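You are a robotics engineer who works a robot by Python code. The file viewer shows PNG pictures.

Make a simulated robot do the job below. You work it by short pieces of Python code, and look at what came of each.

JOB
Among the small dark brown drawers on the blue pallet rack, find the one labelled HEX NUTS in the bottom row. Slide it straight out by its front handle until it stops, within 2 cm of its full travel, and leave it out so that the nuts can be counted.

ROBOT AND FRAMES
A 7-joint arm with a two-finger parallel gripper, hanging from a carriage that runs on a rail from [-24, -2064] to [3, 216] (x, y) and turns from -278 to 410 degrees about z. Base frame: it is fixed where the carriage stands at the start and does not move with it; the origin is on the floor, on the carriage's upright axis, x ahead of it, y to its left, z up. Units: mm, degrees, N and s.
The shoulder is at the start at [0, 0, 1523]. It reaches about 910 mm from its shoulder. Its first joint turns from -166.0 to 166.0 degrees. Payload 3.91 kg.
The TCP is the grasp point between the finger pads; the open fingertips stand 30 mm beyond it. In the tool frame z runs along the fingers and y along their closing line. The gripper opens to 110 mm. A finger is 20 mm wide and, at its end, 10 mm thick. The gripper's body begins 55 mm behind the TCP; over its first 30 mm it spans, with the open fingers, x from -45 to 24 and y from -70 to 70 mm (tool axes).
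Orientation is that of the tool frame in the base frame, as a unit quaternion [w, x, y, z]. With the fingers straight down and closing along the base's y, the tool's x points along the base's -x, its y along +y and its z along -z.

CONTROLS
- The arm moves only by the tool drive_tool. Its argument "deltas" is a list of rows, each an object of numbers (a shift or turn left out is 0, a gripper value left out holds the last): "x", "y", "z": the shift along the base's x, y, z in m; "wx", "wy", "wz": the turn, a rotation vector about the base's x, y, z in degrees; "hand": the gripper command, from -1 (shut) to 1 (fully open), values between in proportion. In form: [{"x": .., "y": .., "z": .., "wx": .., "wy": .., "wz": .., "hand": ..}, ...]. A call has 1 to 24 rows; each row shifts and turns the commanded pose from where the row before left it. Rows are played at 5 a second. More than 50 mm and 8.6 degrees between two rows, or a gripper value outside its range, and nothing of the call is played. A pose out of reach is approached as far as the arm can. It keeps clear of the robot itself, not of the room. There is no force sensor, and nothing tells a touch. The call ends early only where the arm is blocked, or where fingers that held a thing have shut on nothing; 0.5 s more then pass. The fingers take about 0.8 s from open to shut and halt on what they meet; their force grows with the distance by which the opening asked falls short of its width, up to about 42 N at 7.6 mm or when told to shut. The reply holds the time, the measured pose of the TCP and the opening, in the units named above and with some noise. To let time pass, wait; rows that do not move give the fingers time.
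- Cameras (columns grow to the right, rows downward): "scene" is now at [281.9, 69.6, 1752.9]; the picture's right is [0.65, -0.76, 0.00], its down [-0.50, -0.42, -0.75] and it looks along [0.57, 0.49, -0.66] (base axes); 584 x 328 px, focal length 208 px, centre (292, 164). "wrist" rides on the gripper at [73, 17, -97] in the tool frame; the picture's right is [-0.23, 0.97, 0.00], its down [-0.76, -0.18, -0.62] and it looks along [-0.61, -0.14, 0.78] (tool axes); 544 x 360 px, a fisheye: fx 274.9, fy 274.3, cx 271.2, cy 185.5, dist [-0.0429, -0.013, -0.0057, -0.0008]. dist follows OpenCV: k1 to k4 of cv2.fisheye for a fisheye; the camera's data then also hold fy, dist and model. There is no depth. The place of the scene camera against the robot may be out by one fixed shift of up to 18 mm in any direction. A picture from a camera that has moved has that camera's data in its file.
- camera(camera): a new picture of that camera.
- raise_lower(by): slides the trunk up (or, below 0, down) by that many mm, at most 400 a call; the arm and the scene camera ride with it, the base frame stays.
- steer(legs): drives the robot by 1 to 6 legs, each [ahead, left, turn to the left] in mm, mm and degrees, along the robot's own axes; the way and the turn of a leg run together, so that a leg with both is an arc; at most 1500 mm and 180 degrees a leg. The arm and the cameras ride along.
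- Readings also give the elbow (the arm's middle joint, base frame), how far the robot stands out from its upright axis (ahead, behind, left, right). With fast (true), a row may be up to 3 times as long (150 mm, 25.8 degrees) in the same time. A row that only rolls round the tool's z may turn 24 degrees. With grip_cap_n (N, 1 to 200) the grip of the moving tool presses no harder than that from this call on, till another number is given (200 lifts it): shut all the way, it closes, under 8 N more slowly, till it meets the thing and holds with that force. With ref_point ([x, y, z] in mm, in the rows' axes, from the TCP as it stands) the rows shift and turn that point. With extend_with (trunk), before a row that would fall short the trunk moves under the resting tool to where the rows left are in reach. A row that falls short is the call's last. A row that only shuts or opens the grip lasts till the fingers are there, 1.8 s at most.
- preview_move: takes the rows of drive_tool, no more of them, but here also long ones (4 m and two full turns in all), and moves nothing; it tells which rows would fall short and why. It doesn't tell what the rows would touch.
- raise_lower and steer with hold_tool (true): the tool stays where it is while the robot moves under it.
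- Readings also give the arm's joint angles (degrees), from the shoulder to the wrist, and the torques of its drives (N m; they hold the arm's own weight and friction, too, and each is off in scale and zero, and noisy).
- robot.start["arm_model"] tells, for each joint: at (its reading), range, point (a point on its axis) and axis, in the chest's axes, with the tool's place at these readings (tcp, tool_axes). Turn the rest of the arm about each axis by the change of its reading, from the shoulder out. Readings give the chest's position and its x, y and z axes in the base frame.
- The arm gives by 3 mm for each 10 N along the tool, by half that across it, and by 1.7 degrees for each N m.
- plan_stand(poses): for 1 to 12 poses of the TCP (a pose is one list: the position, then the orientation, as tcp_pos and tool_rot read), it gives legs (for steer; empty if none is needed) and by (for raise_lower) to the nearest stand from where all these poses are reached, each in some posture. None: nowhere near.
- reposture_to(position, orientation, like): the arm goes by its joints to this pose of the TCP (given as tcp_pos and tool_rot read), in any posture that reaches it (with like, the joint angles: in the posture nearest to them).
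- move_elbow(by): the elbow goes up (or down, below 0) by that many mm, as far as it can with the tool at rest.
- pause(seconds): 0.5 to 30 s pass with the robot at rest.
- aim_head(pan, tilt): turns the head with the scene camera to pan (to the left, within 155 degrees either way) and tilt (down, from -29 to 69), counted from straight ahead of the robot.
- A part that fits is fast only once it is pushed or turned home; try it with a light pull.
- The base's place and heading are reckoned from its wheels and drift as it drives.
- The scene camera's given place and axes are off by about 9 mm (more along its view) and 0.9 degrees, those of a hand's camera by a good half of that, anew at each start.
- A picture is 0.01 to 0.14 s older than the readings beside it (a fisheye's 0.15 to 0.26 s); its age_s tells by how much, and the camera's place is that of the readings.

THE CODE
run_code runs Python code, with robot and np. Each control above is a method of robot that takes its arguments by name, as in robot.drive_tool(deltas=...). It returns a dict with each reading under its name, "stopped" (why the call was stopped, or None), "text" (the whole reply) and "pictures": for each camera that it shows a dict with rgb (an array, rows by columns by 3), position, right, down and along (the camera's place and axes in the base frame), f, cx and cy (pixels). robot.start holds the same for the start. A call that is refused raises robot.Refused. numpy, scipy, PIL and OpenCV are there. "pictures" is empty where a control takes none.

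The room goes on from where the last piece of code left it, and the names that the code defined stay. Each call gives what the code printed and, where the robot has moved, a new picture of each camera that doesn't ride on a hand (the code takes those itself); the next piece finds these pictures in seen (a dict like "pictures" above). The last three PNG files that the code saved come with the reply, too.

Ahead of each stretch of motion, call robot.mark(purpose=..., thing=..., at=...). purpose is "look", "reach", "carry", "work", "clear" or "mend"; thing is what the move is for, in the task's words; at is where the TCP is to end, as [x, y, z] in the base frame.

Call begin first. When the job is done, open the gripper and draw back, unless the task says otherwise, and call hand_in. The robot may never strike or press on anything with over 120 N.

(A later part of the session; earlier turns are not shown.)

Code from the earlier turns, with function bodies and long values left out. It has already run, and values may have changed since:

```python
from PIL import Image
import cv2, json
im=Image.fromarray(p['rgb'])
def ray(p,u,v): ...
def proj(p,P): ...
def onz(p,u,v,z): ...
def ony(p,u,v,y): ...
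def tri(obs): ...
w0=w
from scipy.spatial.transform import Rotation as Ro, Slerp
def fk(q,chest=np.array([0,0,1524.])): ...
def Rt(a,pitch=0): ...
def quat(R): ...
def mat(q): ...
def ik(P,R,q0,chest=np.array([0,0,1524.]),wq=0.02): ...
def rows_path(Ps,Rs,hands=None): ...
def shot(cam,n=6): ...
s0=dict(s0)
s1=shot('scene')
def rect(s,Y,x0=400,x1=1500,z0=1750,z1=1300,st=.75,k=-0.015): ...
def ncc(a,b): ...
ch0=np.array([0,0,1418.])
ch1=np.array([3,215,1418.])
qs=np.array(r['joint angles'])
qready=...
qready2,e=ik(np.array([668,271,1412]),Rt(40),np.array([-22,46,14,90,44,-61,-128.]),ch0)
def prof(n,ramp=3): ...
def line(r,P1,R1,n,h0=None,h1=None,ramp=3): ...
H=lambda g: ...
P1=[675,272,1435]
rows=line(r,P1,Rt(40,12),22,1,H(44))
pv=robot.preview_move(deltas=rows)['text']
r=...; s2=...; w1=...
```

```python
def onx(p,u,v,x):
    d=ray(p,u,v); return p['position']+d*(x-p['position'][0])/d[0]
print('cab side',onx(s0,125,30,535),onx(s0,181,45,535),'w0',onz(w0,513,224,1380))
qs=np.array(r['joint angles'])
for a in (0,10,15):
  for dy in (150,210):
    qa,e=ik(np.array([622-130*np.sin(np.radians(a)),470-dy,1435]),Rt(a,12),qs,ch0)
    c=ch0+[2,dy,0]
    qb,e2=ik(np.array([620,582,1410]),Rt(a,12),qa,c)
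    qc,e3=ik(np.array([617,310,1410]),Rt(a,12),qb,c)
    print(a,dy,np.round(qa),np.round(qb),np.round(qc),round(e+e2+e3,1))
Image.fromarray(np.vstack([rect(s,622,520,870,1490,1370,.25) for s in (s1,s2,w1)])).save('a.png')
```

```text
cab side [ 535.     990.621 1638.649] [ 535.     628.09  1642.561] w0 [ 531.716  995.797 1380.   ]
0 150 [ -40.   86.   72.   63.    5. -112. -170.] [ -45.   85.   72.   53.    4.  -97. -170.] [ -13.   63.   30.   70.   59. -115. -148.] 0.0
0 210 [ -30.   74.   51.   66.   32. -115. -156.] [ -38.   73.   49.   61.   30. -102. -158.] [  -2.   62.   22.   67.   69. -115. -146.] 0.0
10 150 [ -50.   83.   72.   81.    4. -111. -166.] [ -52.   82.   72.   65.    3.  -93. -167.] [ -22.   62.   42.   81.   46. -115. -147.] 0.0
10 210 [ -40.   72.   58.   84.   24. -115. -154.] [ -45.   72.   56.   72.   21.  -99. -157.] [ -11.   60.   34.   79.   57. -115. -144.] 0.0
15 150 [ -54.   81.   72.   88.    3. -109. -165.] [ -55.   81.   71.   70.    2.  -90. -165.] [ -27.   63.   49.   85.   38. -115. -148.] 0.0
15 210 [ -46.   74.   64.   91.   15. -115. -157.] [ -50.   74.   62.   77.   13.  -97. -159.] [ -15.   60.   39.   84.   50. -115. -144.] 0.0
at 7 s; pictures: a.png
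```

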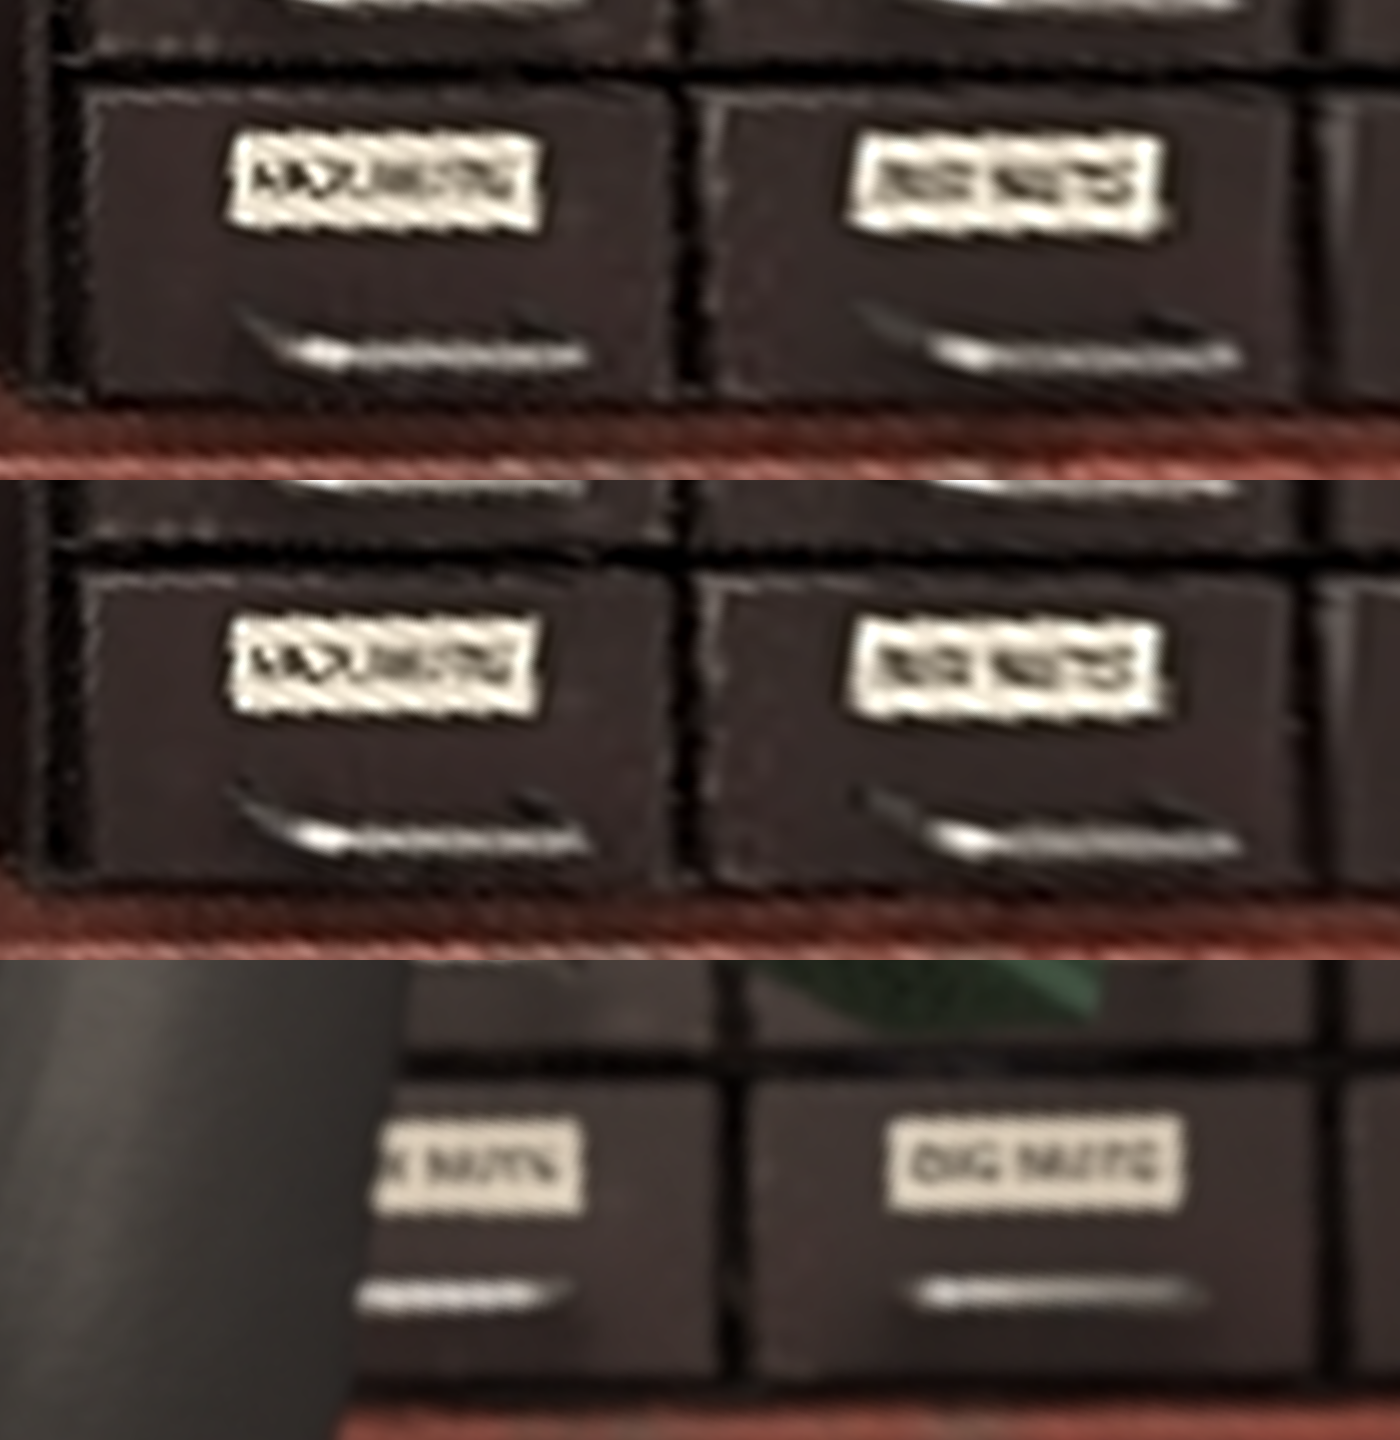

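```python
robot.mark(purpose='reach',thing='handle of the HEX NUTS drawer',at=[677,392,1435])
r=robot.steer(legs=[[1.4,120,0]]);print(r['text'])
w2=shot('wrist');s3=shot('scene')
P2=[592,497,1430]
rows=line(r,P2,Rt(20,12),8,H(44),H(30),ramp=2)
pv=robot.preview_move(deltas=rows+[dict(x=.03,y=.085,z=-.02),dict(y=-.32)])['text'];print(pv)
if r['stopped'] is None and 'every row is in reach' in pv:
    robot.mark(purpose='reach',thing='handle of the HEX NUTS drawer',at=P2)
    r=robot.drive_tool(deltas=rows);print(r['text'])
    w3=shot('wrist');s4=shot('scene')
    Image.fromarray(w3['rgb']).resize((1632,1080),Image.LANCZOS).save('a.png')
    Image.fromarray(np.vstack([rect(s,622,450,1150,1580,1340,.5) for s in (w1,w2,w3)])).save('b.png')
```

```text
time_s: 8.1
tcp_pos: [676.2, 390.4, 1434.1]
tool_rot: [-0.591, 0.73, -0.268, 0.214]
finger_gap: 45.0
joint angles: [-52.0, 81.0, 70.7, 86.2, -3.5, -85.4, -159.9]
joint torques: [0.21, 15.44, -12.61, 2.65, 0.88, 0.48, 0.02]
elbow: [246.3, 376.4, 1373.9]
trunk travel left (down, up): [-341.0, 239.0]
robot x, y, heading: [-1.9, 117.9, -0.2]
stands out: [705.0, 100.0, 337.0, 100.0]
chest position: [-0.2, 120.8, 1417.7]
chest axes: [[1.0, -0.0032, -0.0001], [0.0032, 1.0, 0.0], [0.0001, 0.0, 1.0]]
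head pan, tilt: [40.3, 41.0]
every row is in reach
time_s: 10.3
tcp_pos: [593.8, 498.1, 1429.5]
tool_rot: [-0.619, 0.766, -0.134, 0.11]
finger_gap: 29.1
joint angles: [-55.7, 71.6, 59.1, 87.0, 12.3, -96.2, -152.8]
joint torques: [0.49, 15.87, -10.66, 4.41, 0.78, 0.57, 0.0]
elbow: [220.4, 383.7, 1324.1]
joints allow a turn about the tool's z of: [210.0, -40.0]
trunk travel left (down, up): [-341.0, 239.0]
robot x, y, heading: [-2.0, 118.4, -0.2]
stands out: [647.0, 98.0, 414.0, 98.0]
chest position: [-0.2, 121.3, 1417.6]
chest axes: [[1.0, -0.0032, 0.0], [0.0032, 1.0, 0.0], [0.0, 0.0, 1.0]]
head pan, tilt: [40.3, 41.0]
at 10 s; pictures: scene, a.png, b.png
```

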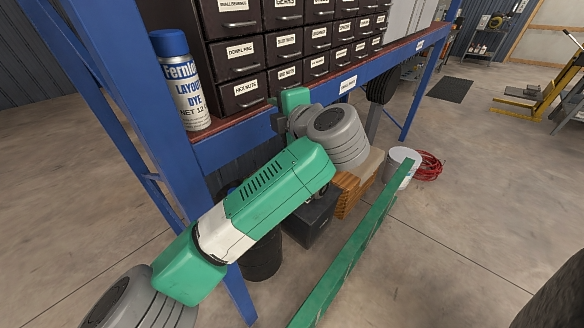

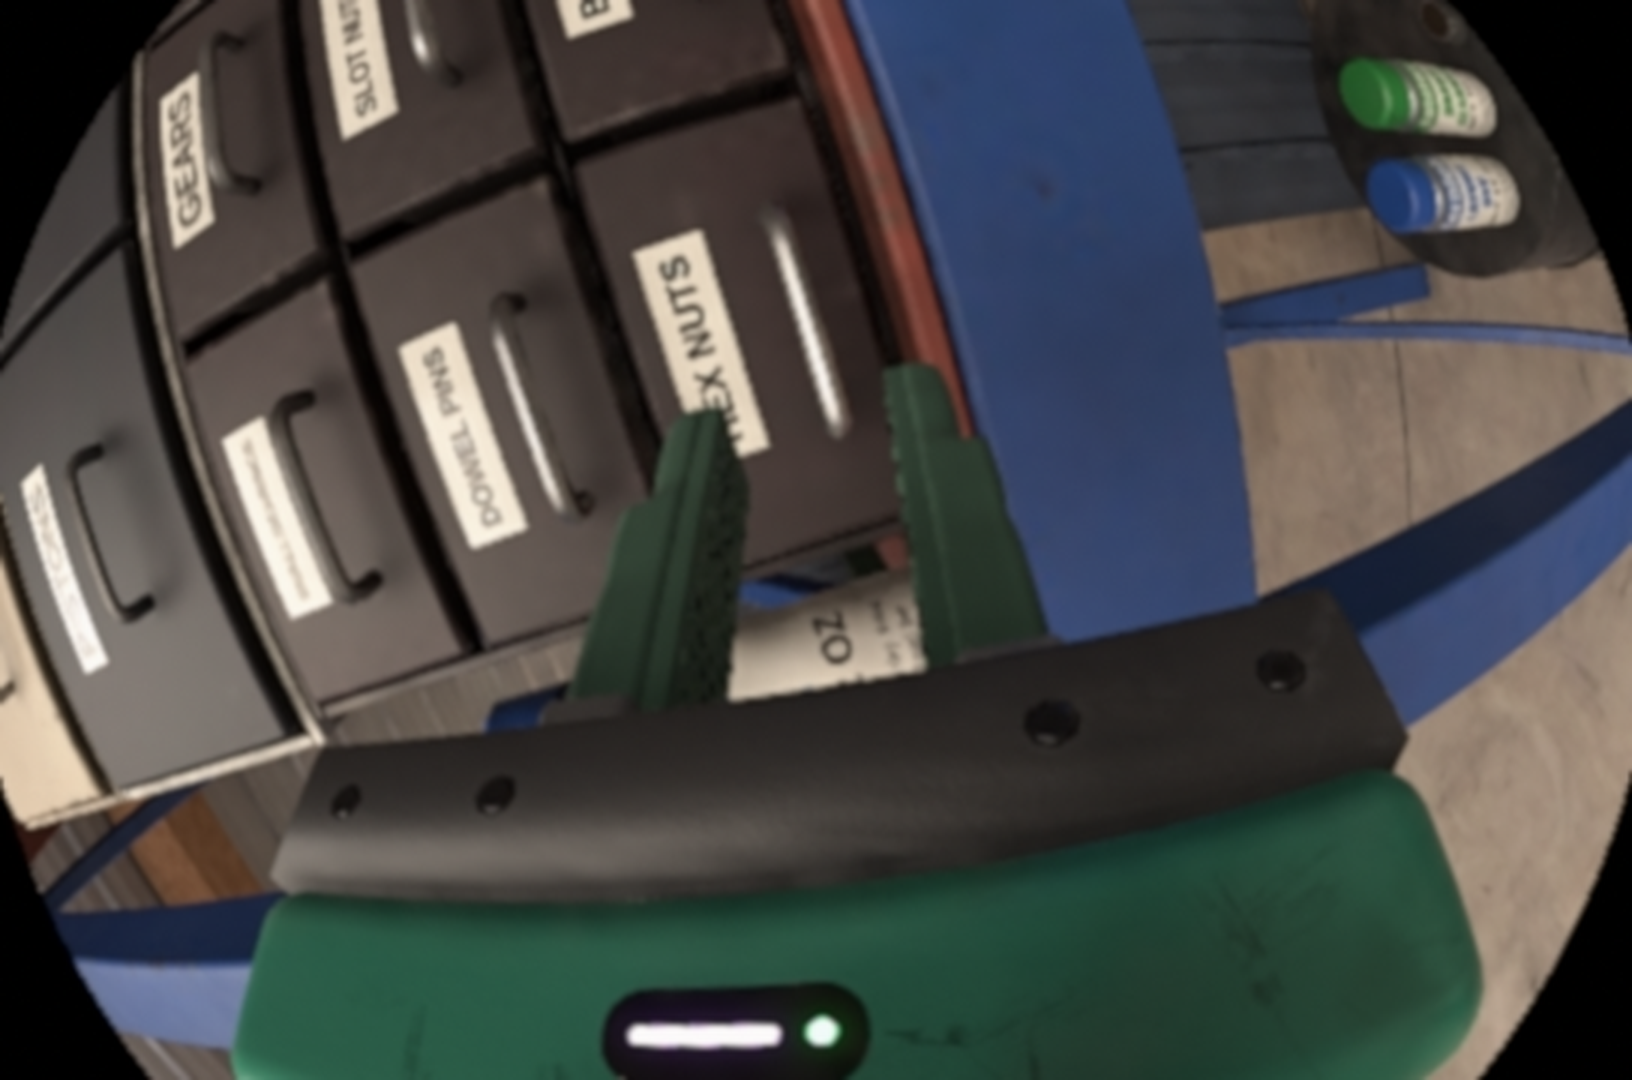

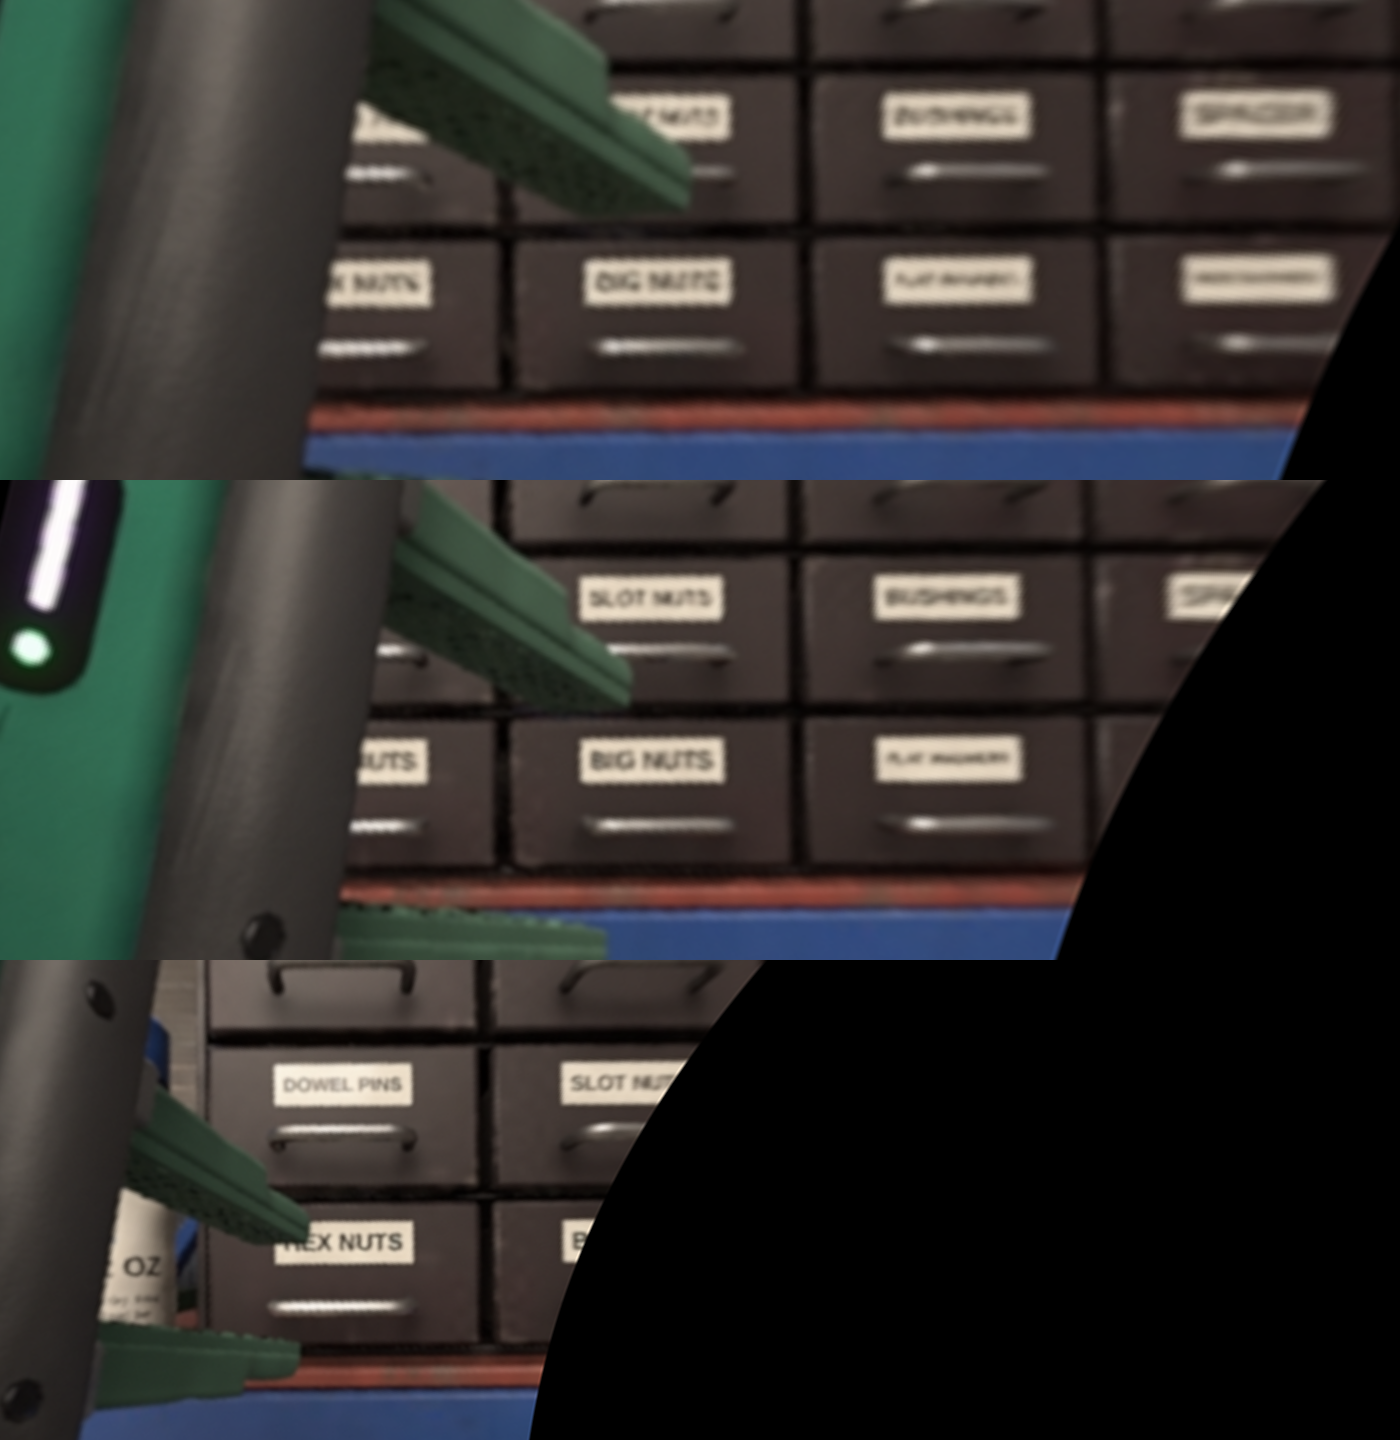

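```python
from scipy import ndimage as ni
for nm,s in dict(w1=w1,w2=w2,w3=w3,s3=s3).items(): print(nm,s['position'])
def labels(s,Y):
    st=.5;im=rect(s,Y,450,1500,1680,1340,st);g=im.astype(float)
    m=(g[...,0]>150)&(g[...,1]>135)&(g[...,2]>110)
    m=ni.binary_opening(ni.binary_fill_holes(ni.binary_closing(m,np.ones((9,9)))),np.ones((21,21)))
    L,n=ni.label(m);out=[]
    for i in range(1,n+1):
        yy,xx=np.nonzero(L==i);wd=np.sqrt(12)*xx.std()*st;ht=np.sqrt(12)*yy.std()*st
        if 68<wd<90 and 18<ht<30:
            X=450+xx.mean()*st;Z=1680-yy.mean()*st;P=[X,Y-0.015*(X-760),Z]
            c=int(round((X-620)/156));rw=int(round((Z-1440)/85))
            out.append((c,rw,proj(s,P),round(X,1),round(Z,1),round(wd,1),round(ht,1)))
    return out
obs={}
for nm,s,Y in [('w1',w1,643),('w2',w2,643),('w3',w3,643),('s0',s0,622),('s1',s1,622),('s3',s3,622)]:
    obs[nm]=(s,labels(s,Y));print(nm);[print('  ',o[:2],[float(x) for x in o[3:]]) for o in obs[nm][1]]
Image.fromarray(np.vstack([rect(s,643,450,1150,1660,1340,.5) for s in (w1,w2,w3)])).save('b.png')
Image.fromarray(s4['rgb']).crop((200,50,340,140)).resize((1400,900),Image.BICUBIC).save('a.png')
```

```text
w1 [ 667.5  149.8 1438. ]
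w2 [ 668.3  268.5 1438. ]
w3 [ 627.1  379.4 1432.4]
s3 [ 283.2  188.9 1647.9]
w1
   (3, 2) [1094.7, 1612.5, 74.0, 22.9]
   (2, 2) [938.7, 1611.6, 74.6, 23.1]
   (1, 2) [782.4, 1610.7, 74.5, 23.3]
   (3, 1) [1096.0, 1526.8, 73.6, 22.7]
   (2, 1) [939.5, 1525.8, 74.3, 22.6]
   (3, 0) [1097.1, 1441.0, 74.3, 22.6]
   (2, 0) [940.3, 1440.2, 74.5, 22.4]
   (1, 0) [783.7, 1439.3, 74.4, 22.6]
w2
   (3, 2) [1093.4, 1613.0, 75.5, 23.0]
   (2, 2) [937.1, 1612.2, 75.4, 23.1]
   (1, 2) [781.0, 1611.5, 75.0, 23.4]
   (2, 1) [938.4, 1526.7, 75.3, 22.6]
   (1, 1) [781.5, 1525.8, 74.9, 23.0]
   (2, 0) [939.2, 1440.8, 75.2, 22.8]
   (1, 0) [782.3, 1440.0, 75.3, 22.9]
w3
   (1, 2) [776.0, 1611.6, 75.1, 22.9]
   (0, 2) [619.4, 1610.2, 75.1, 25.0]
   (0, 1) [620.4, 1525.1, 75.1, 23.2]
s0
   (0, 2) [615.7, 1615.7, 74.9, 22.5]
   (1, 2) [771.8, 1615.0, 75.3, 22.8]
   (2, 2) [928.0, 1614.2, 74.9, 23.2]
   (3, 2) [1084.1, 1613.5, 76.9, 22.9]
   (4, 2) [1242.5, 1612.9, 71.4, 23.3]
   (5, 2) [1397.7, 1612.1, 73.8, 23.8]
   (0, 1) [615.8, 1530.3, 74.3, 22.5]
   (1, 1) [772.4, 1529.3, 75.6, 22.8]
   (2, 1) [929.1, 1528.7, 75.9, 22.6]
   (3, 1) [1083.9, 1527.9, 77.4, 23.0]
   (4, 1) [1241.1, 1526.9, 75.5, 23.6]
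   (5, 1) [1399.7, 1526.0, 73.9, 23.8]
   (0, 0) [616.4, 1444.5, 74.5, 23.1]
   (1, 0) [772.0, 1443.7, 75.1, 23.3]
   (2, 0) [928.0, 1442.8, 74.5, 23.1]
   (3, 0) [1084.0, 1441.9, 75.6, 23.3]
   (4, 0) [1242.0, 1441.1, 74.7, 23.7]
   (5, 0) [1400.4, 1440.2, 72.9, 23.2]
s1
   (0, 1) [615.5, 1530.5, 74.3, 22.4]
   (1, 1) [771.6, 1529.7, 75.0, 22.7]
   (2, 1) [927.3, 1529.1, 75.0, 22.5]
   (3, 1) [1083.4, 1528.2, 73.8, 22.6]
   (4, 1) [1240.3, 1527.6, 77.0, 23.1]
   (5, 1) [1397.3, 1527.1, 73.0, 23.3]
   (0, 0) [615.6, 1445.0, 74.8, 22.6]
   (1, 0) [771.5, 1444.2, 74.5, 22.6]
   (2, 0) [928.2, 1443.5, 77.1, 22.7]
   (3, 0) [1084.3, 1442.8, 72.7, 23.0]
   (4, 0) [1242.2, 1442.0, 75.1, 23.0]
   (5, 0) [1398.4, 1441.3, 75.9, 23.0]
s3
   (0, 1) [614.2, 1531.5, 74.6, 22.4]
   (1, 1) [770.0, 1530.7, 74.2, 22.6]
   (2, 1) [925.4, 1529.9, 75.9, 22.7]
   (3, 1) [1082.0, 1529.0, 75.2, 22.7]
   (4, 1) [1238.9, 1528.4, 75.2, 22.8]
   (5, 1) [1395.5, 1527.7, 75.7, 23.3]
   (0, 0) [614.7, 1446.1, 74.2, 22.7]
   (1, 0) [770.6, 1445.0, 75.6, 22.7]
   (2, 0) [927.5, 1444.1, 75.5, 22.8]
   (3, 0) [1082.9, 1443.6, 74.7, 23.3]
   (4, 0) [1240.2, 1442.7, 73.2, 22.8]
   (5, 0) [1396.4, 1441.5, 71.6, 23.0]
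at 10 s; pictures: b.png, a.png
```

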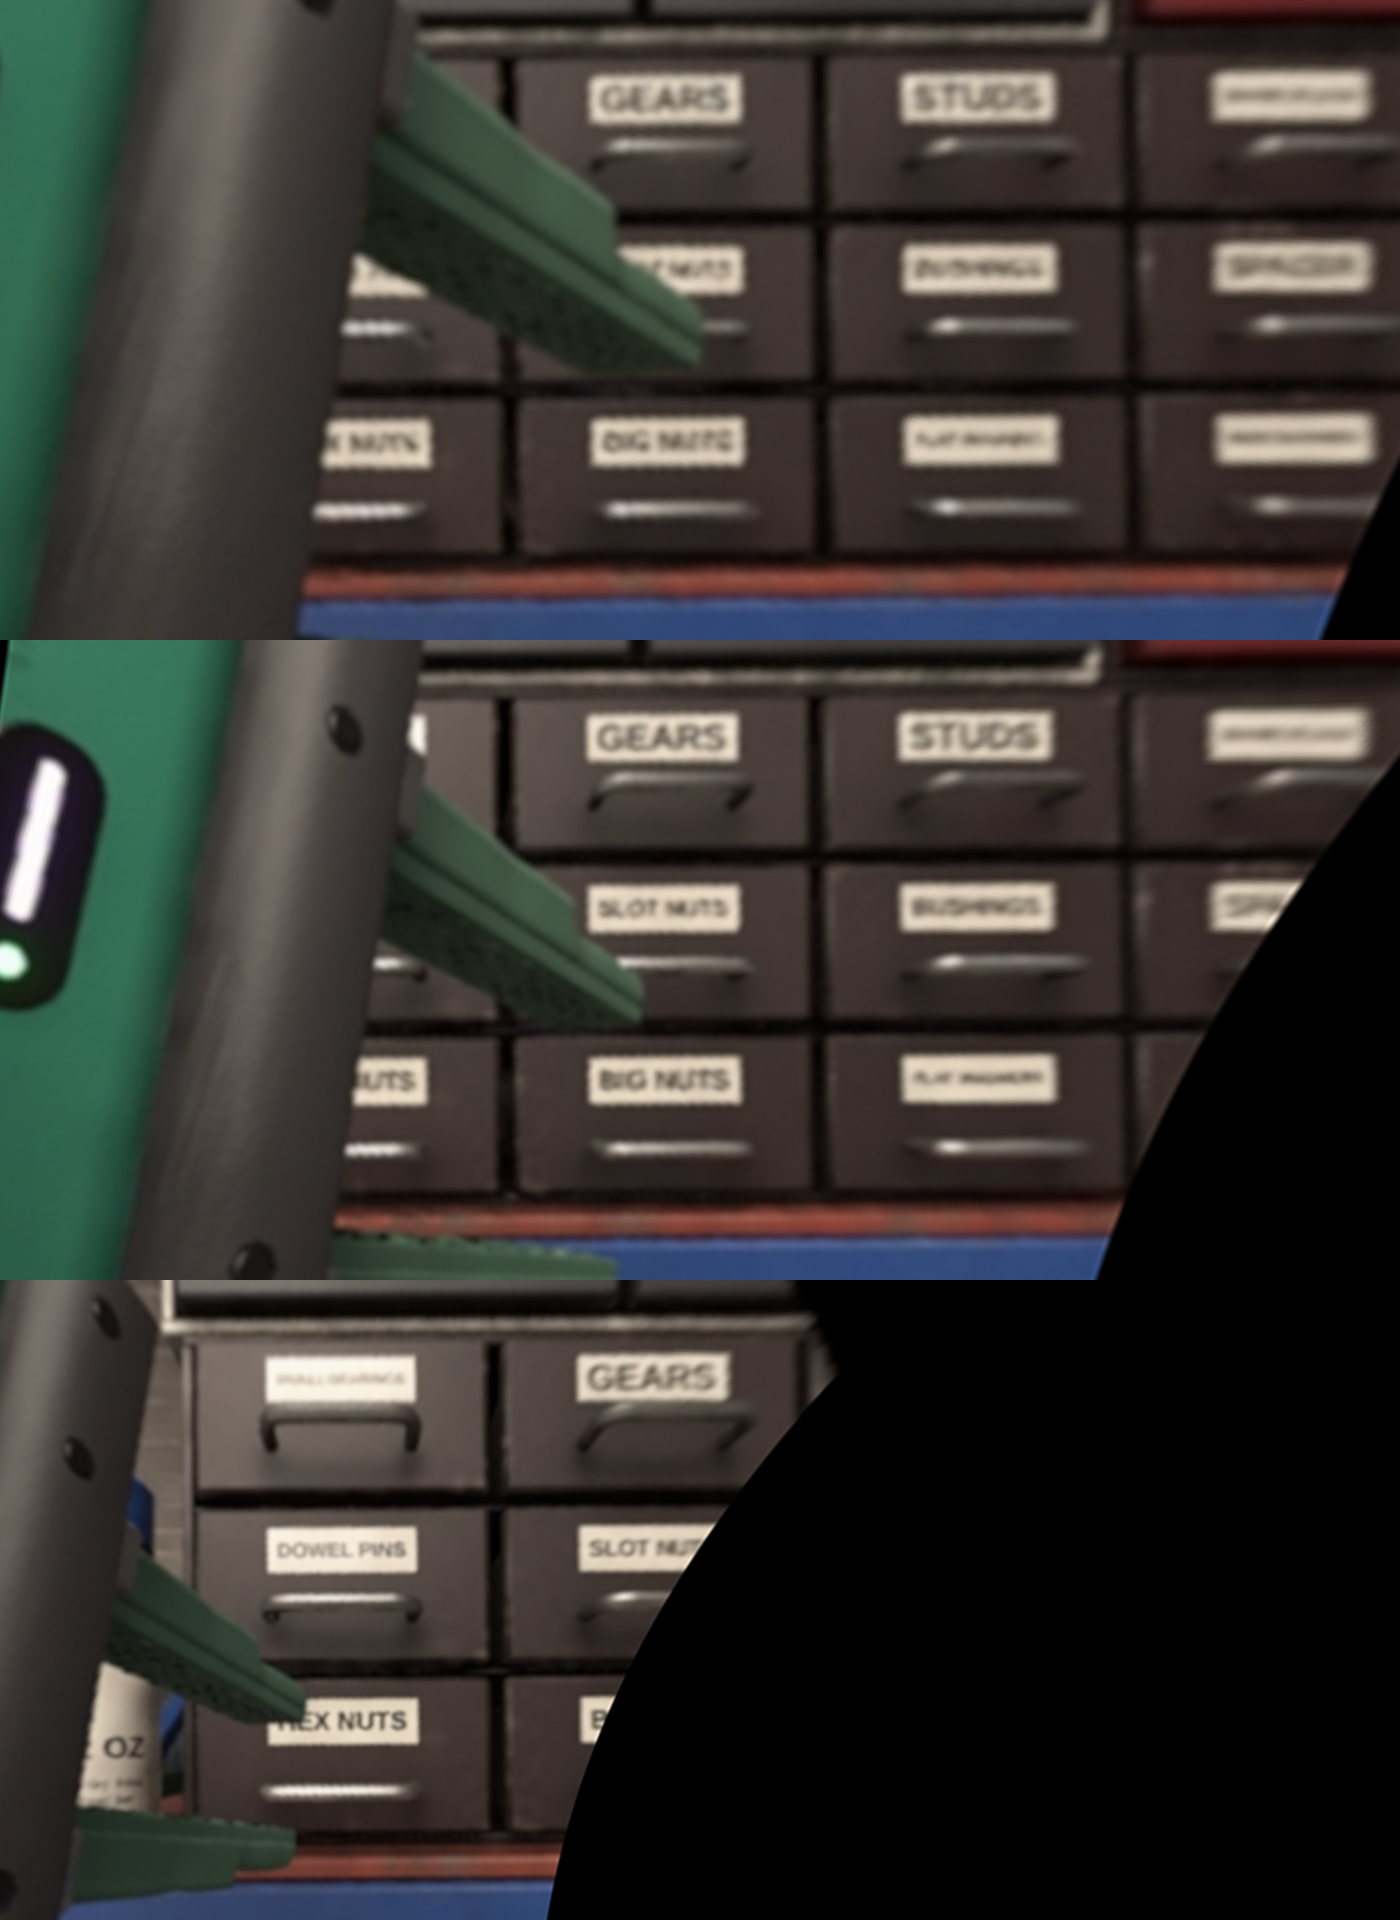

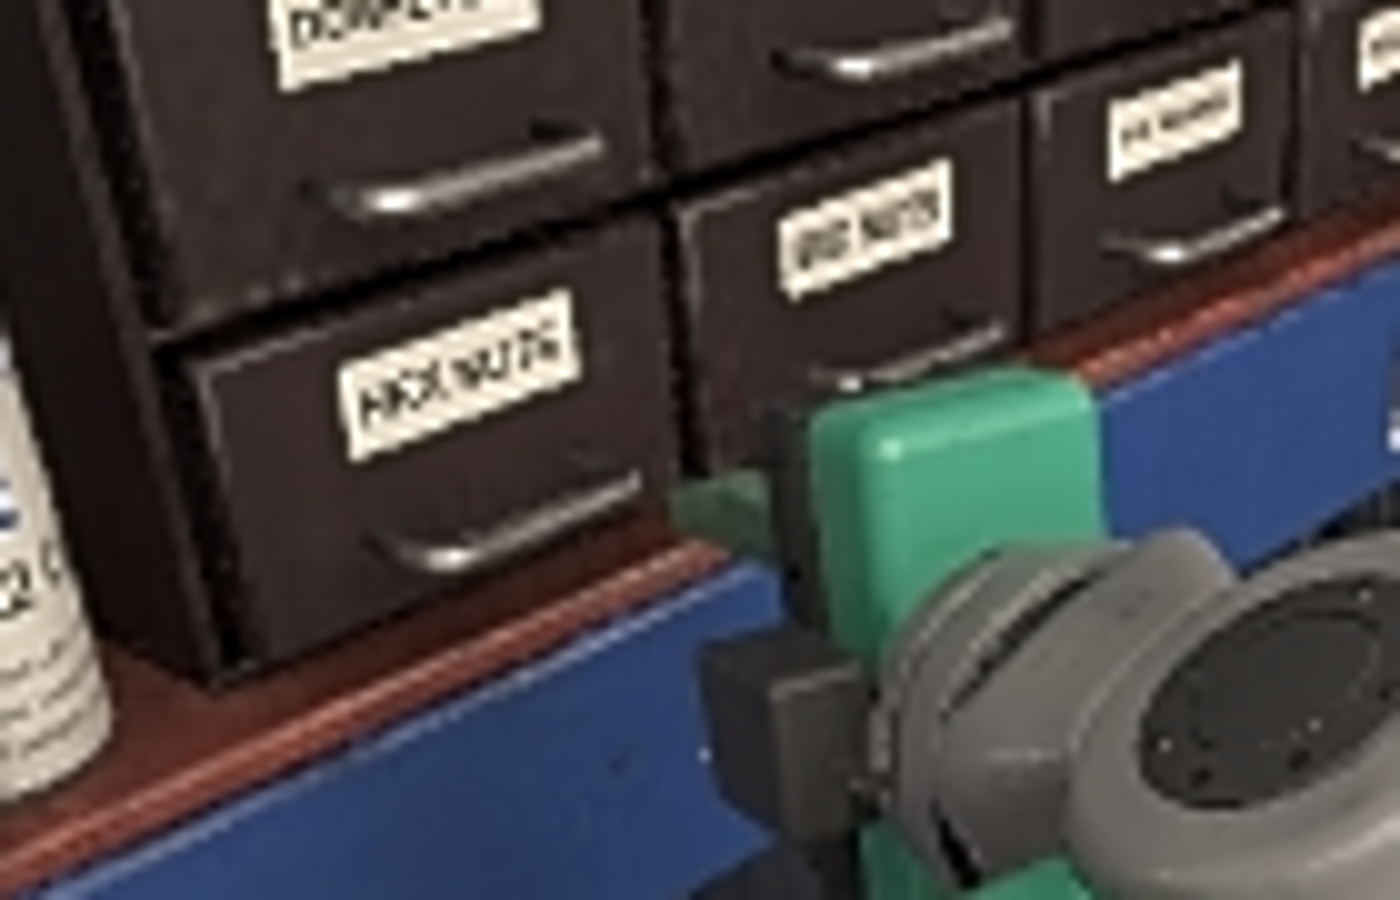

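```python
rr=[robot.camera(camera='wrist') for i in range(8)]
Ts=[]
for x in rr:
    R=mat(x['tool_rot']);P=np.array(x['tcp_pos']);c=x['pictures']['wrist']
    Ts.append([R.T@(c['position']-P),R.T@c['right'],R.T@c['down'],R.T@c['along']])
print(np.array([x['tcp_pos'] for x in rr]))
T=np.mean(Ts,0);print(T)
wt=dict(w3);wt.update(position=T[0],right=T[1],down=T[2],along=T[3])
tiles=[]
for s,g in((w0,110),(w2,45),(w3,29.1)):
    row=[]
    for sg in(-1,1):
        c=proj(wt,[0,sg*g/2,30]).round().astype(int);S=10
        x0,y0=c[0]-30,c[1]-20
        im=np.array(Image.fromarray(s['rgb']).crop((x0,y0,x0+60,y0+45)).resize((600,450),Image.BICUBIC))
        im=(255*(im/255.)**.7).astype(np.uint8)
        for X in(-10,10):
            for Yy in(0,10):
                u=(proj(wt,[X,sg*(g/2+Yy),30])-[x0,y0]+.5)*S
                cv2.circle(im,tuple(int(k) for k in u),4,(255,0,0) if Yy==0 else (255,255,0),-1)
        cv2.putText(im,f'{x0},{y0}',(5,20),0,.6,(255,255,255),1)
        row.append(im)
    tiles.append(np.hstack(row))
Image.fromarray(np.vstack(tiles)).save('a.png')
im=rect(w3,643,530,850,1640,1340,.25);Image.fromarray((255*(im/255.)**.7).astype(np.uint8)).save('b.png')
```

```text
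Traceback (most recent call last):
  File "code12", line 5, in <module>
    R=mat(x['tool_rot']);P=np.array(x['tcp_pos']);c=x['pictures']['wrist']
          ~^^^^^^^^^^^^
KeyError: 'tool_rot'
at 10 s; pictures: none, as the robot has not moved
```

```python
print(rr[0].keys())
R=mat(r['tool_rot']);P=np.array(r['tcp_pos']);c=w3
T=np.array([R.T@(c['position']-P),R.T@c['right'],R.T@c['down'],R.T@c['along']]);print(T)
print(np.array([x['pictures']['wrist']['position'] for x in rr]))
wt=dict(w3);wt.update(position=np.array([73.,17,-97]),right=T[1],down=T[2],along=T[3])
tiles=[]
for s,g in((w0,110),(w2,45),(w3,29.1)):
    row=[]
    for sg in(-1,1):
        c=proj(wt,[0,sg*g/2,30]).round().astype(int);S=10
        x0,y0=c[0]-30,c[1]-20
        im=np.array(Image.fromarray(s['rgb']).crop((x0,y0,x0+60,y0+45)).resize((600,450),Image.BICUBIC))
        im=(255*(im/255.)**.7).astype(np.uint8)
        for X in(-10,10):
            for Yy in(0,10):
                u=(proj(wt,[X,sg*(g/2+Yy),30])-[x0,y0]+.5)*S
                cv2.circle(im,tuple(int(k) for k in u),4,(255,0,0) if Yy==0 else (255,255,0),-1)
        cv2.putText(im,f'{x0},{y0}',(5,20),0,.6,(255,255,255),1)
        row.append(im)
    tiles.append(np.hstack(row))
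Image.fromarray(np.vstack(tiles)).save('a.png')
im=rect(w3,643,530,850,1640,1340,.25);Image.fromarray((255*(im/255.)**.7).astype(np.uint8)).save('b.png')
```

```text
dict_keys(['stopped', 'text', 'taken', 'pictures'])
[[ 71.839  18.335 -98.539]
 [ -0.226   0.974  -0.002]
 [ -0.76   -0.178  -0.624]
 [ -0.609  -0.14    0.781]]
[[ 627.1  379.4 1432.4]
 [ 627.1  379.4 1432.4]
 [ 627.1  379.4 1432.4]
 [ 627.1  379.4 1432.4]
 [ 627.1  379.4 1432.4]
 [ 627.1  379.4 1432.4]
 [ 627.1  379.4 1432.4]
 [ 627.1  379.4 1432.4]]
at 10 s; pictures: a.png, b.png
```

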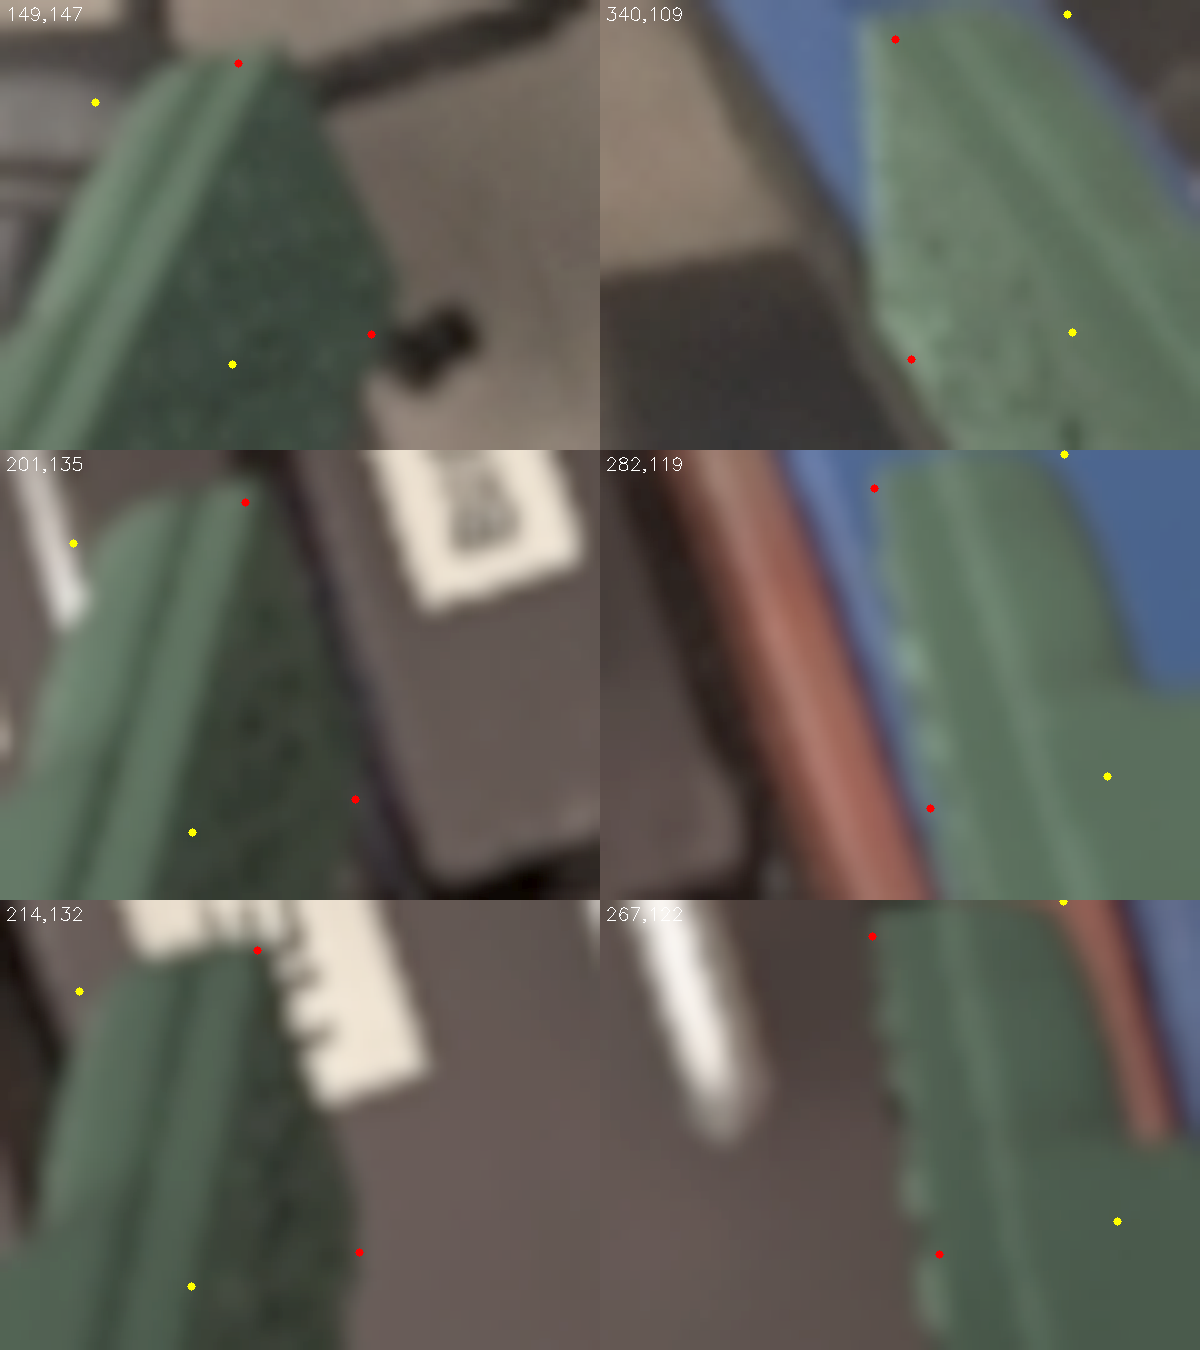

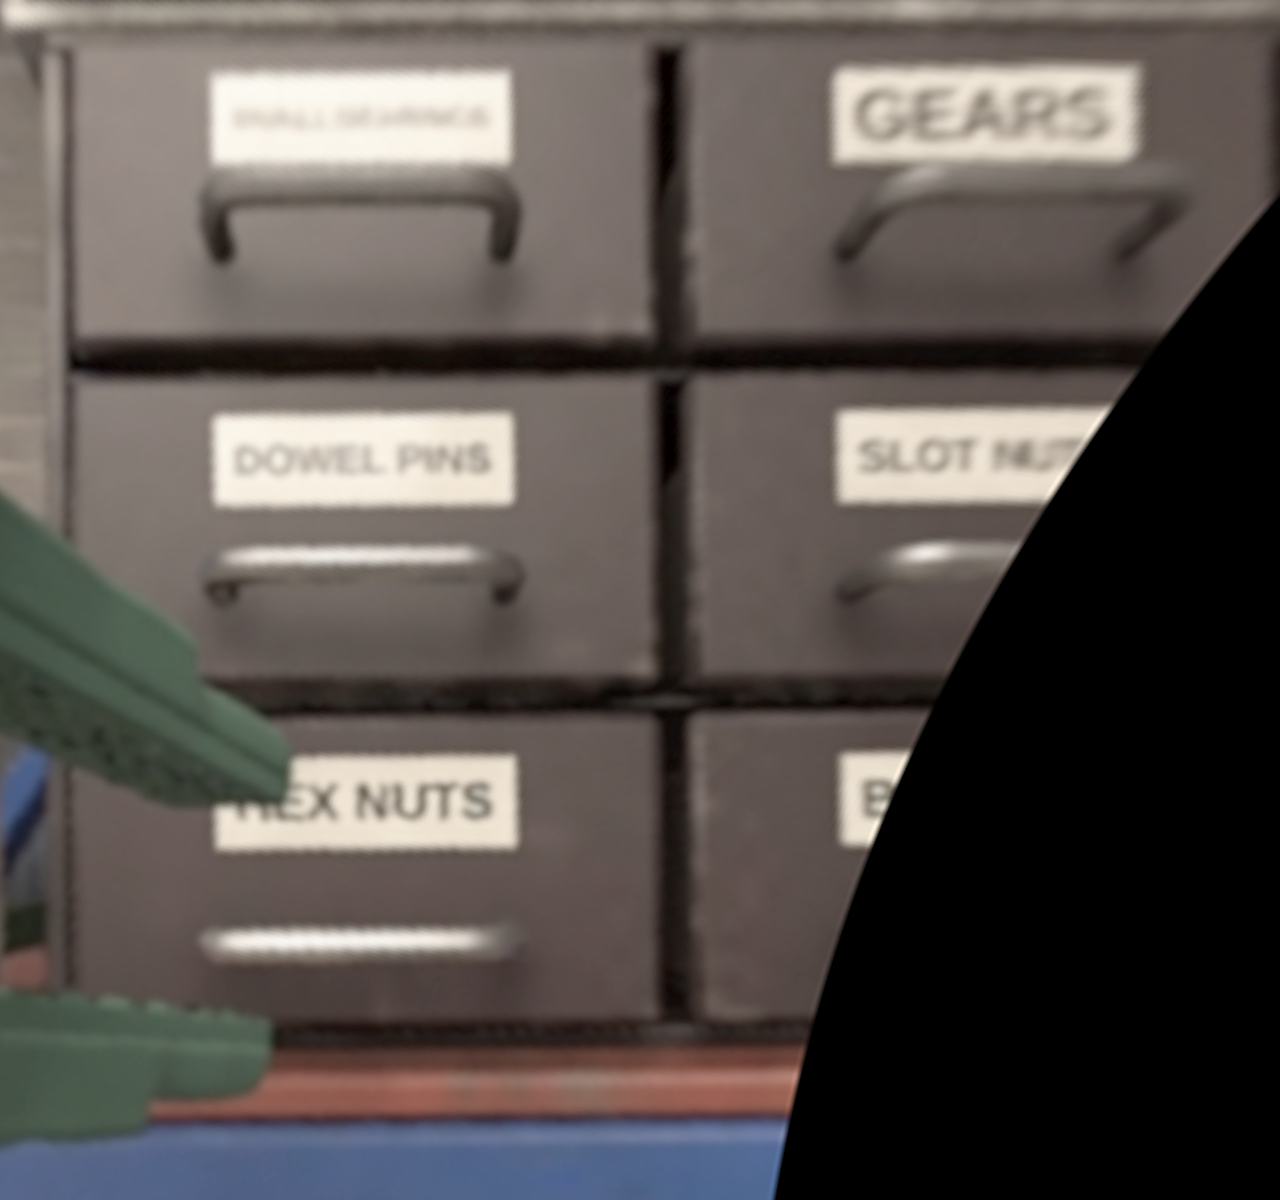

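```python
B=np.array([621,615,1408.]);Rg=Rt(20,12);P3=B-16*Rg[:,2];print(P3)
rows=line(r,P3,Rg,8,ramp=3)
for x in rows:x['hand']=H(23)
robot.mark(purpose='reach',thing='handle of the HEX NUTS drawer',at=P3.tolist())
r=robot.drive_tool(deltas=rows);print(r['text'])
w4=shot('wrist');s5=shot('scene');print(w4['position'])
gam=lambda im:(255*(im/255.)**.7).astype(np.uint8)
Image.fromarray(gam(w4['rgb'])).resize((1632,1080),Image.LANCZOS).save('a.png')
Image.fromarray(gam(s5['rgb'])).crop((200,50,340,140)).resize((1400,900),Image.BICUBIC).save('b.png')
Image.fromarray(gam(rect(w4,643,530,850,1640,1340,.25))).save('c.png')
print(labels(w4,643))
```

```text
[ 615.647  600.293 1411.327]
time_s: 12.4
tcp_pos: [615.8, 600.0, 1413.7]
tool_rot: [-0.619, 0.766, -0.133, 0.11]
finger_gap: 23.1
joint angles: [-56.0, 74.0, 56.8, 68.7, 10.7, -78.8, -153.5]
joint torques: [0.06, 16.58, -9.45, 6.48, 0.78, 0.55, 0.06]
elbow: [222.1, 392.7, 1336.9]
joints allow a turn about the tool's z of: [270.0, -40.0]
trunk travel left (down, up): [-341.0, 239.0]
robot x, y, heading: [-2.0, 118.4, -0.2]
stands out: [669.0, 98.0, 516.0, 98.0]
chest position: [0.3, 119.4, 1417.6]
chest axes: [[1.0, -0.0032, 0.0], [0.0032, 1.0, 0.0], [0.0, 0.0, 1.0]]
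head pan, tilt: [40.3, 41.0]
[ 650.3  482.2 1416.4]
[(0, 1, array([104.657, 204.085]), np.float64(622.3), np.float64(1524.4), np.float64(69.6), np.float64(26.6))]
at 12 s; pictures: scene, a.png, b.png, c.png
```

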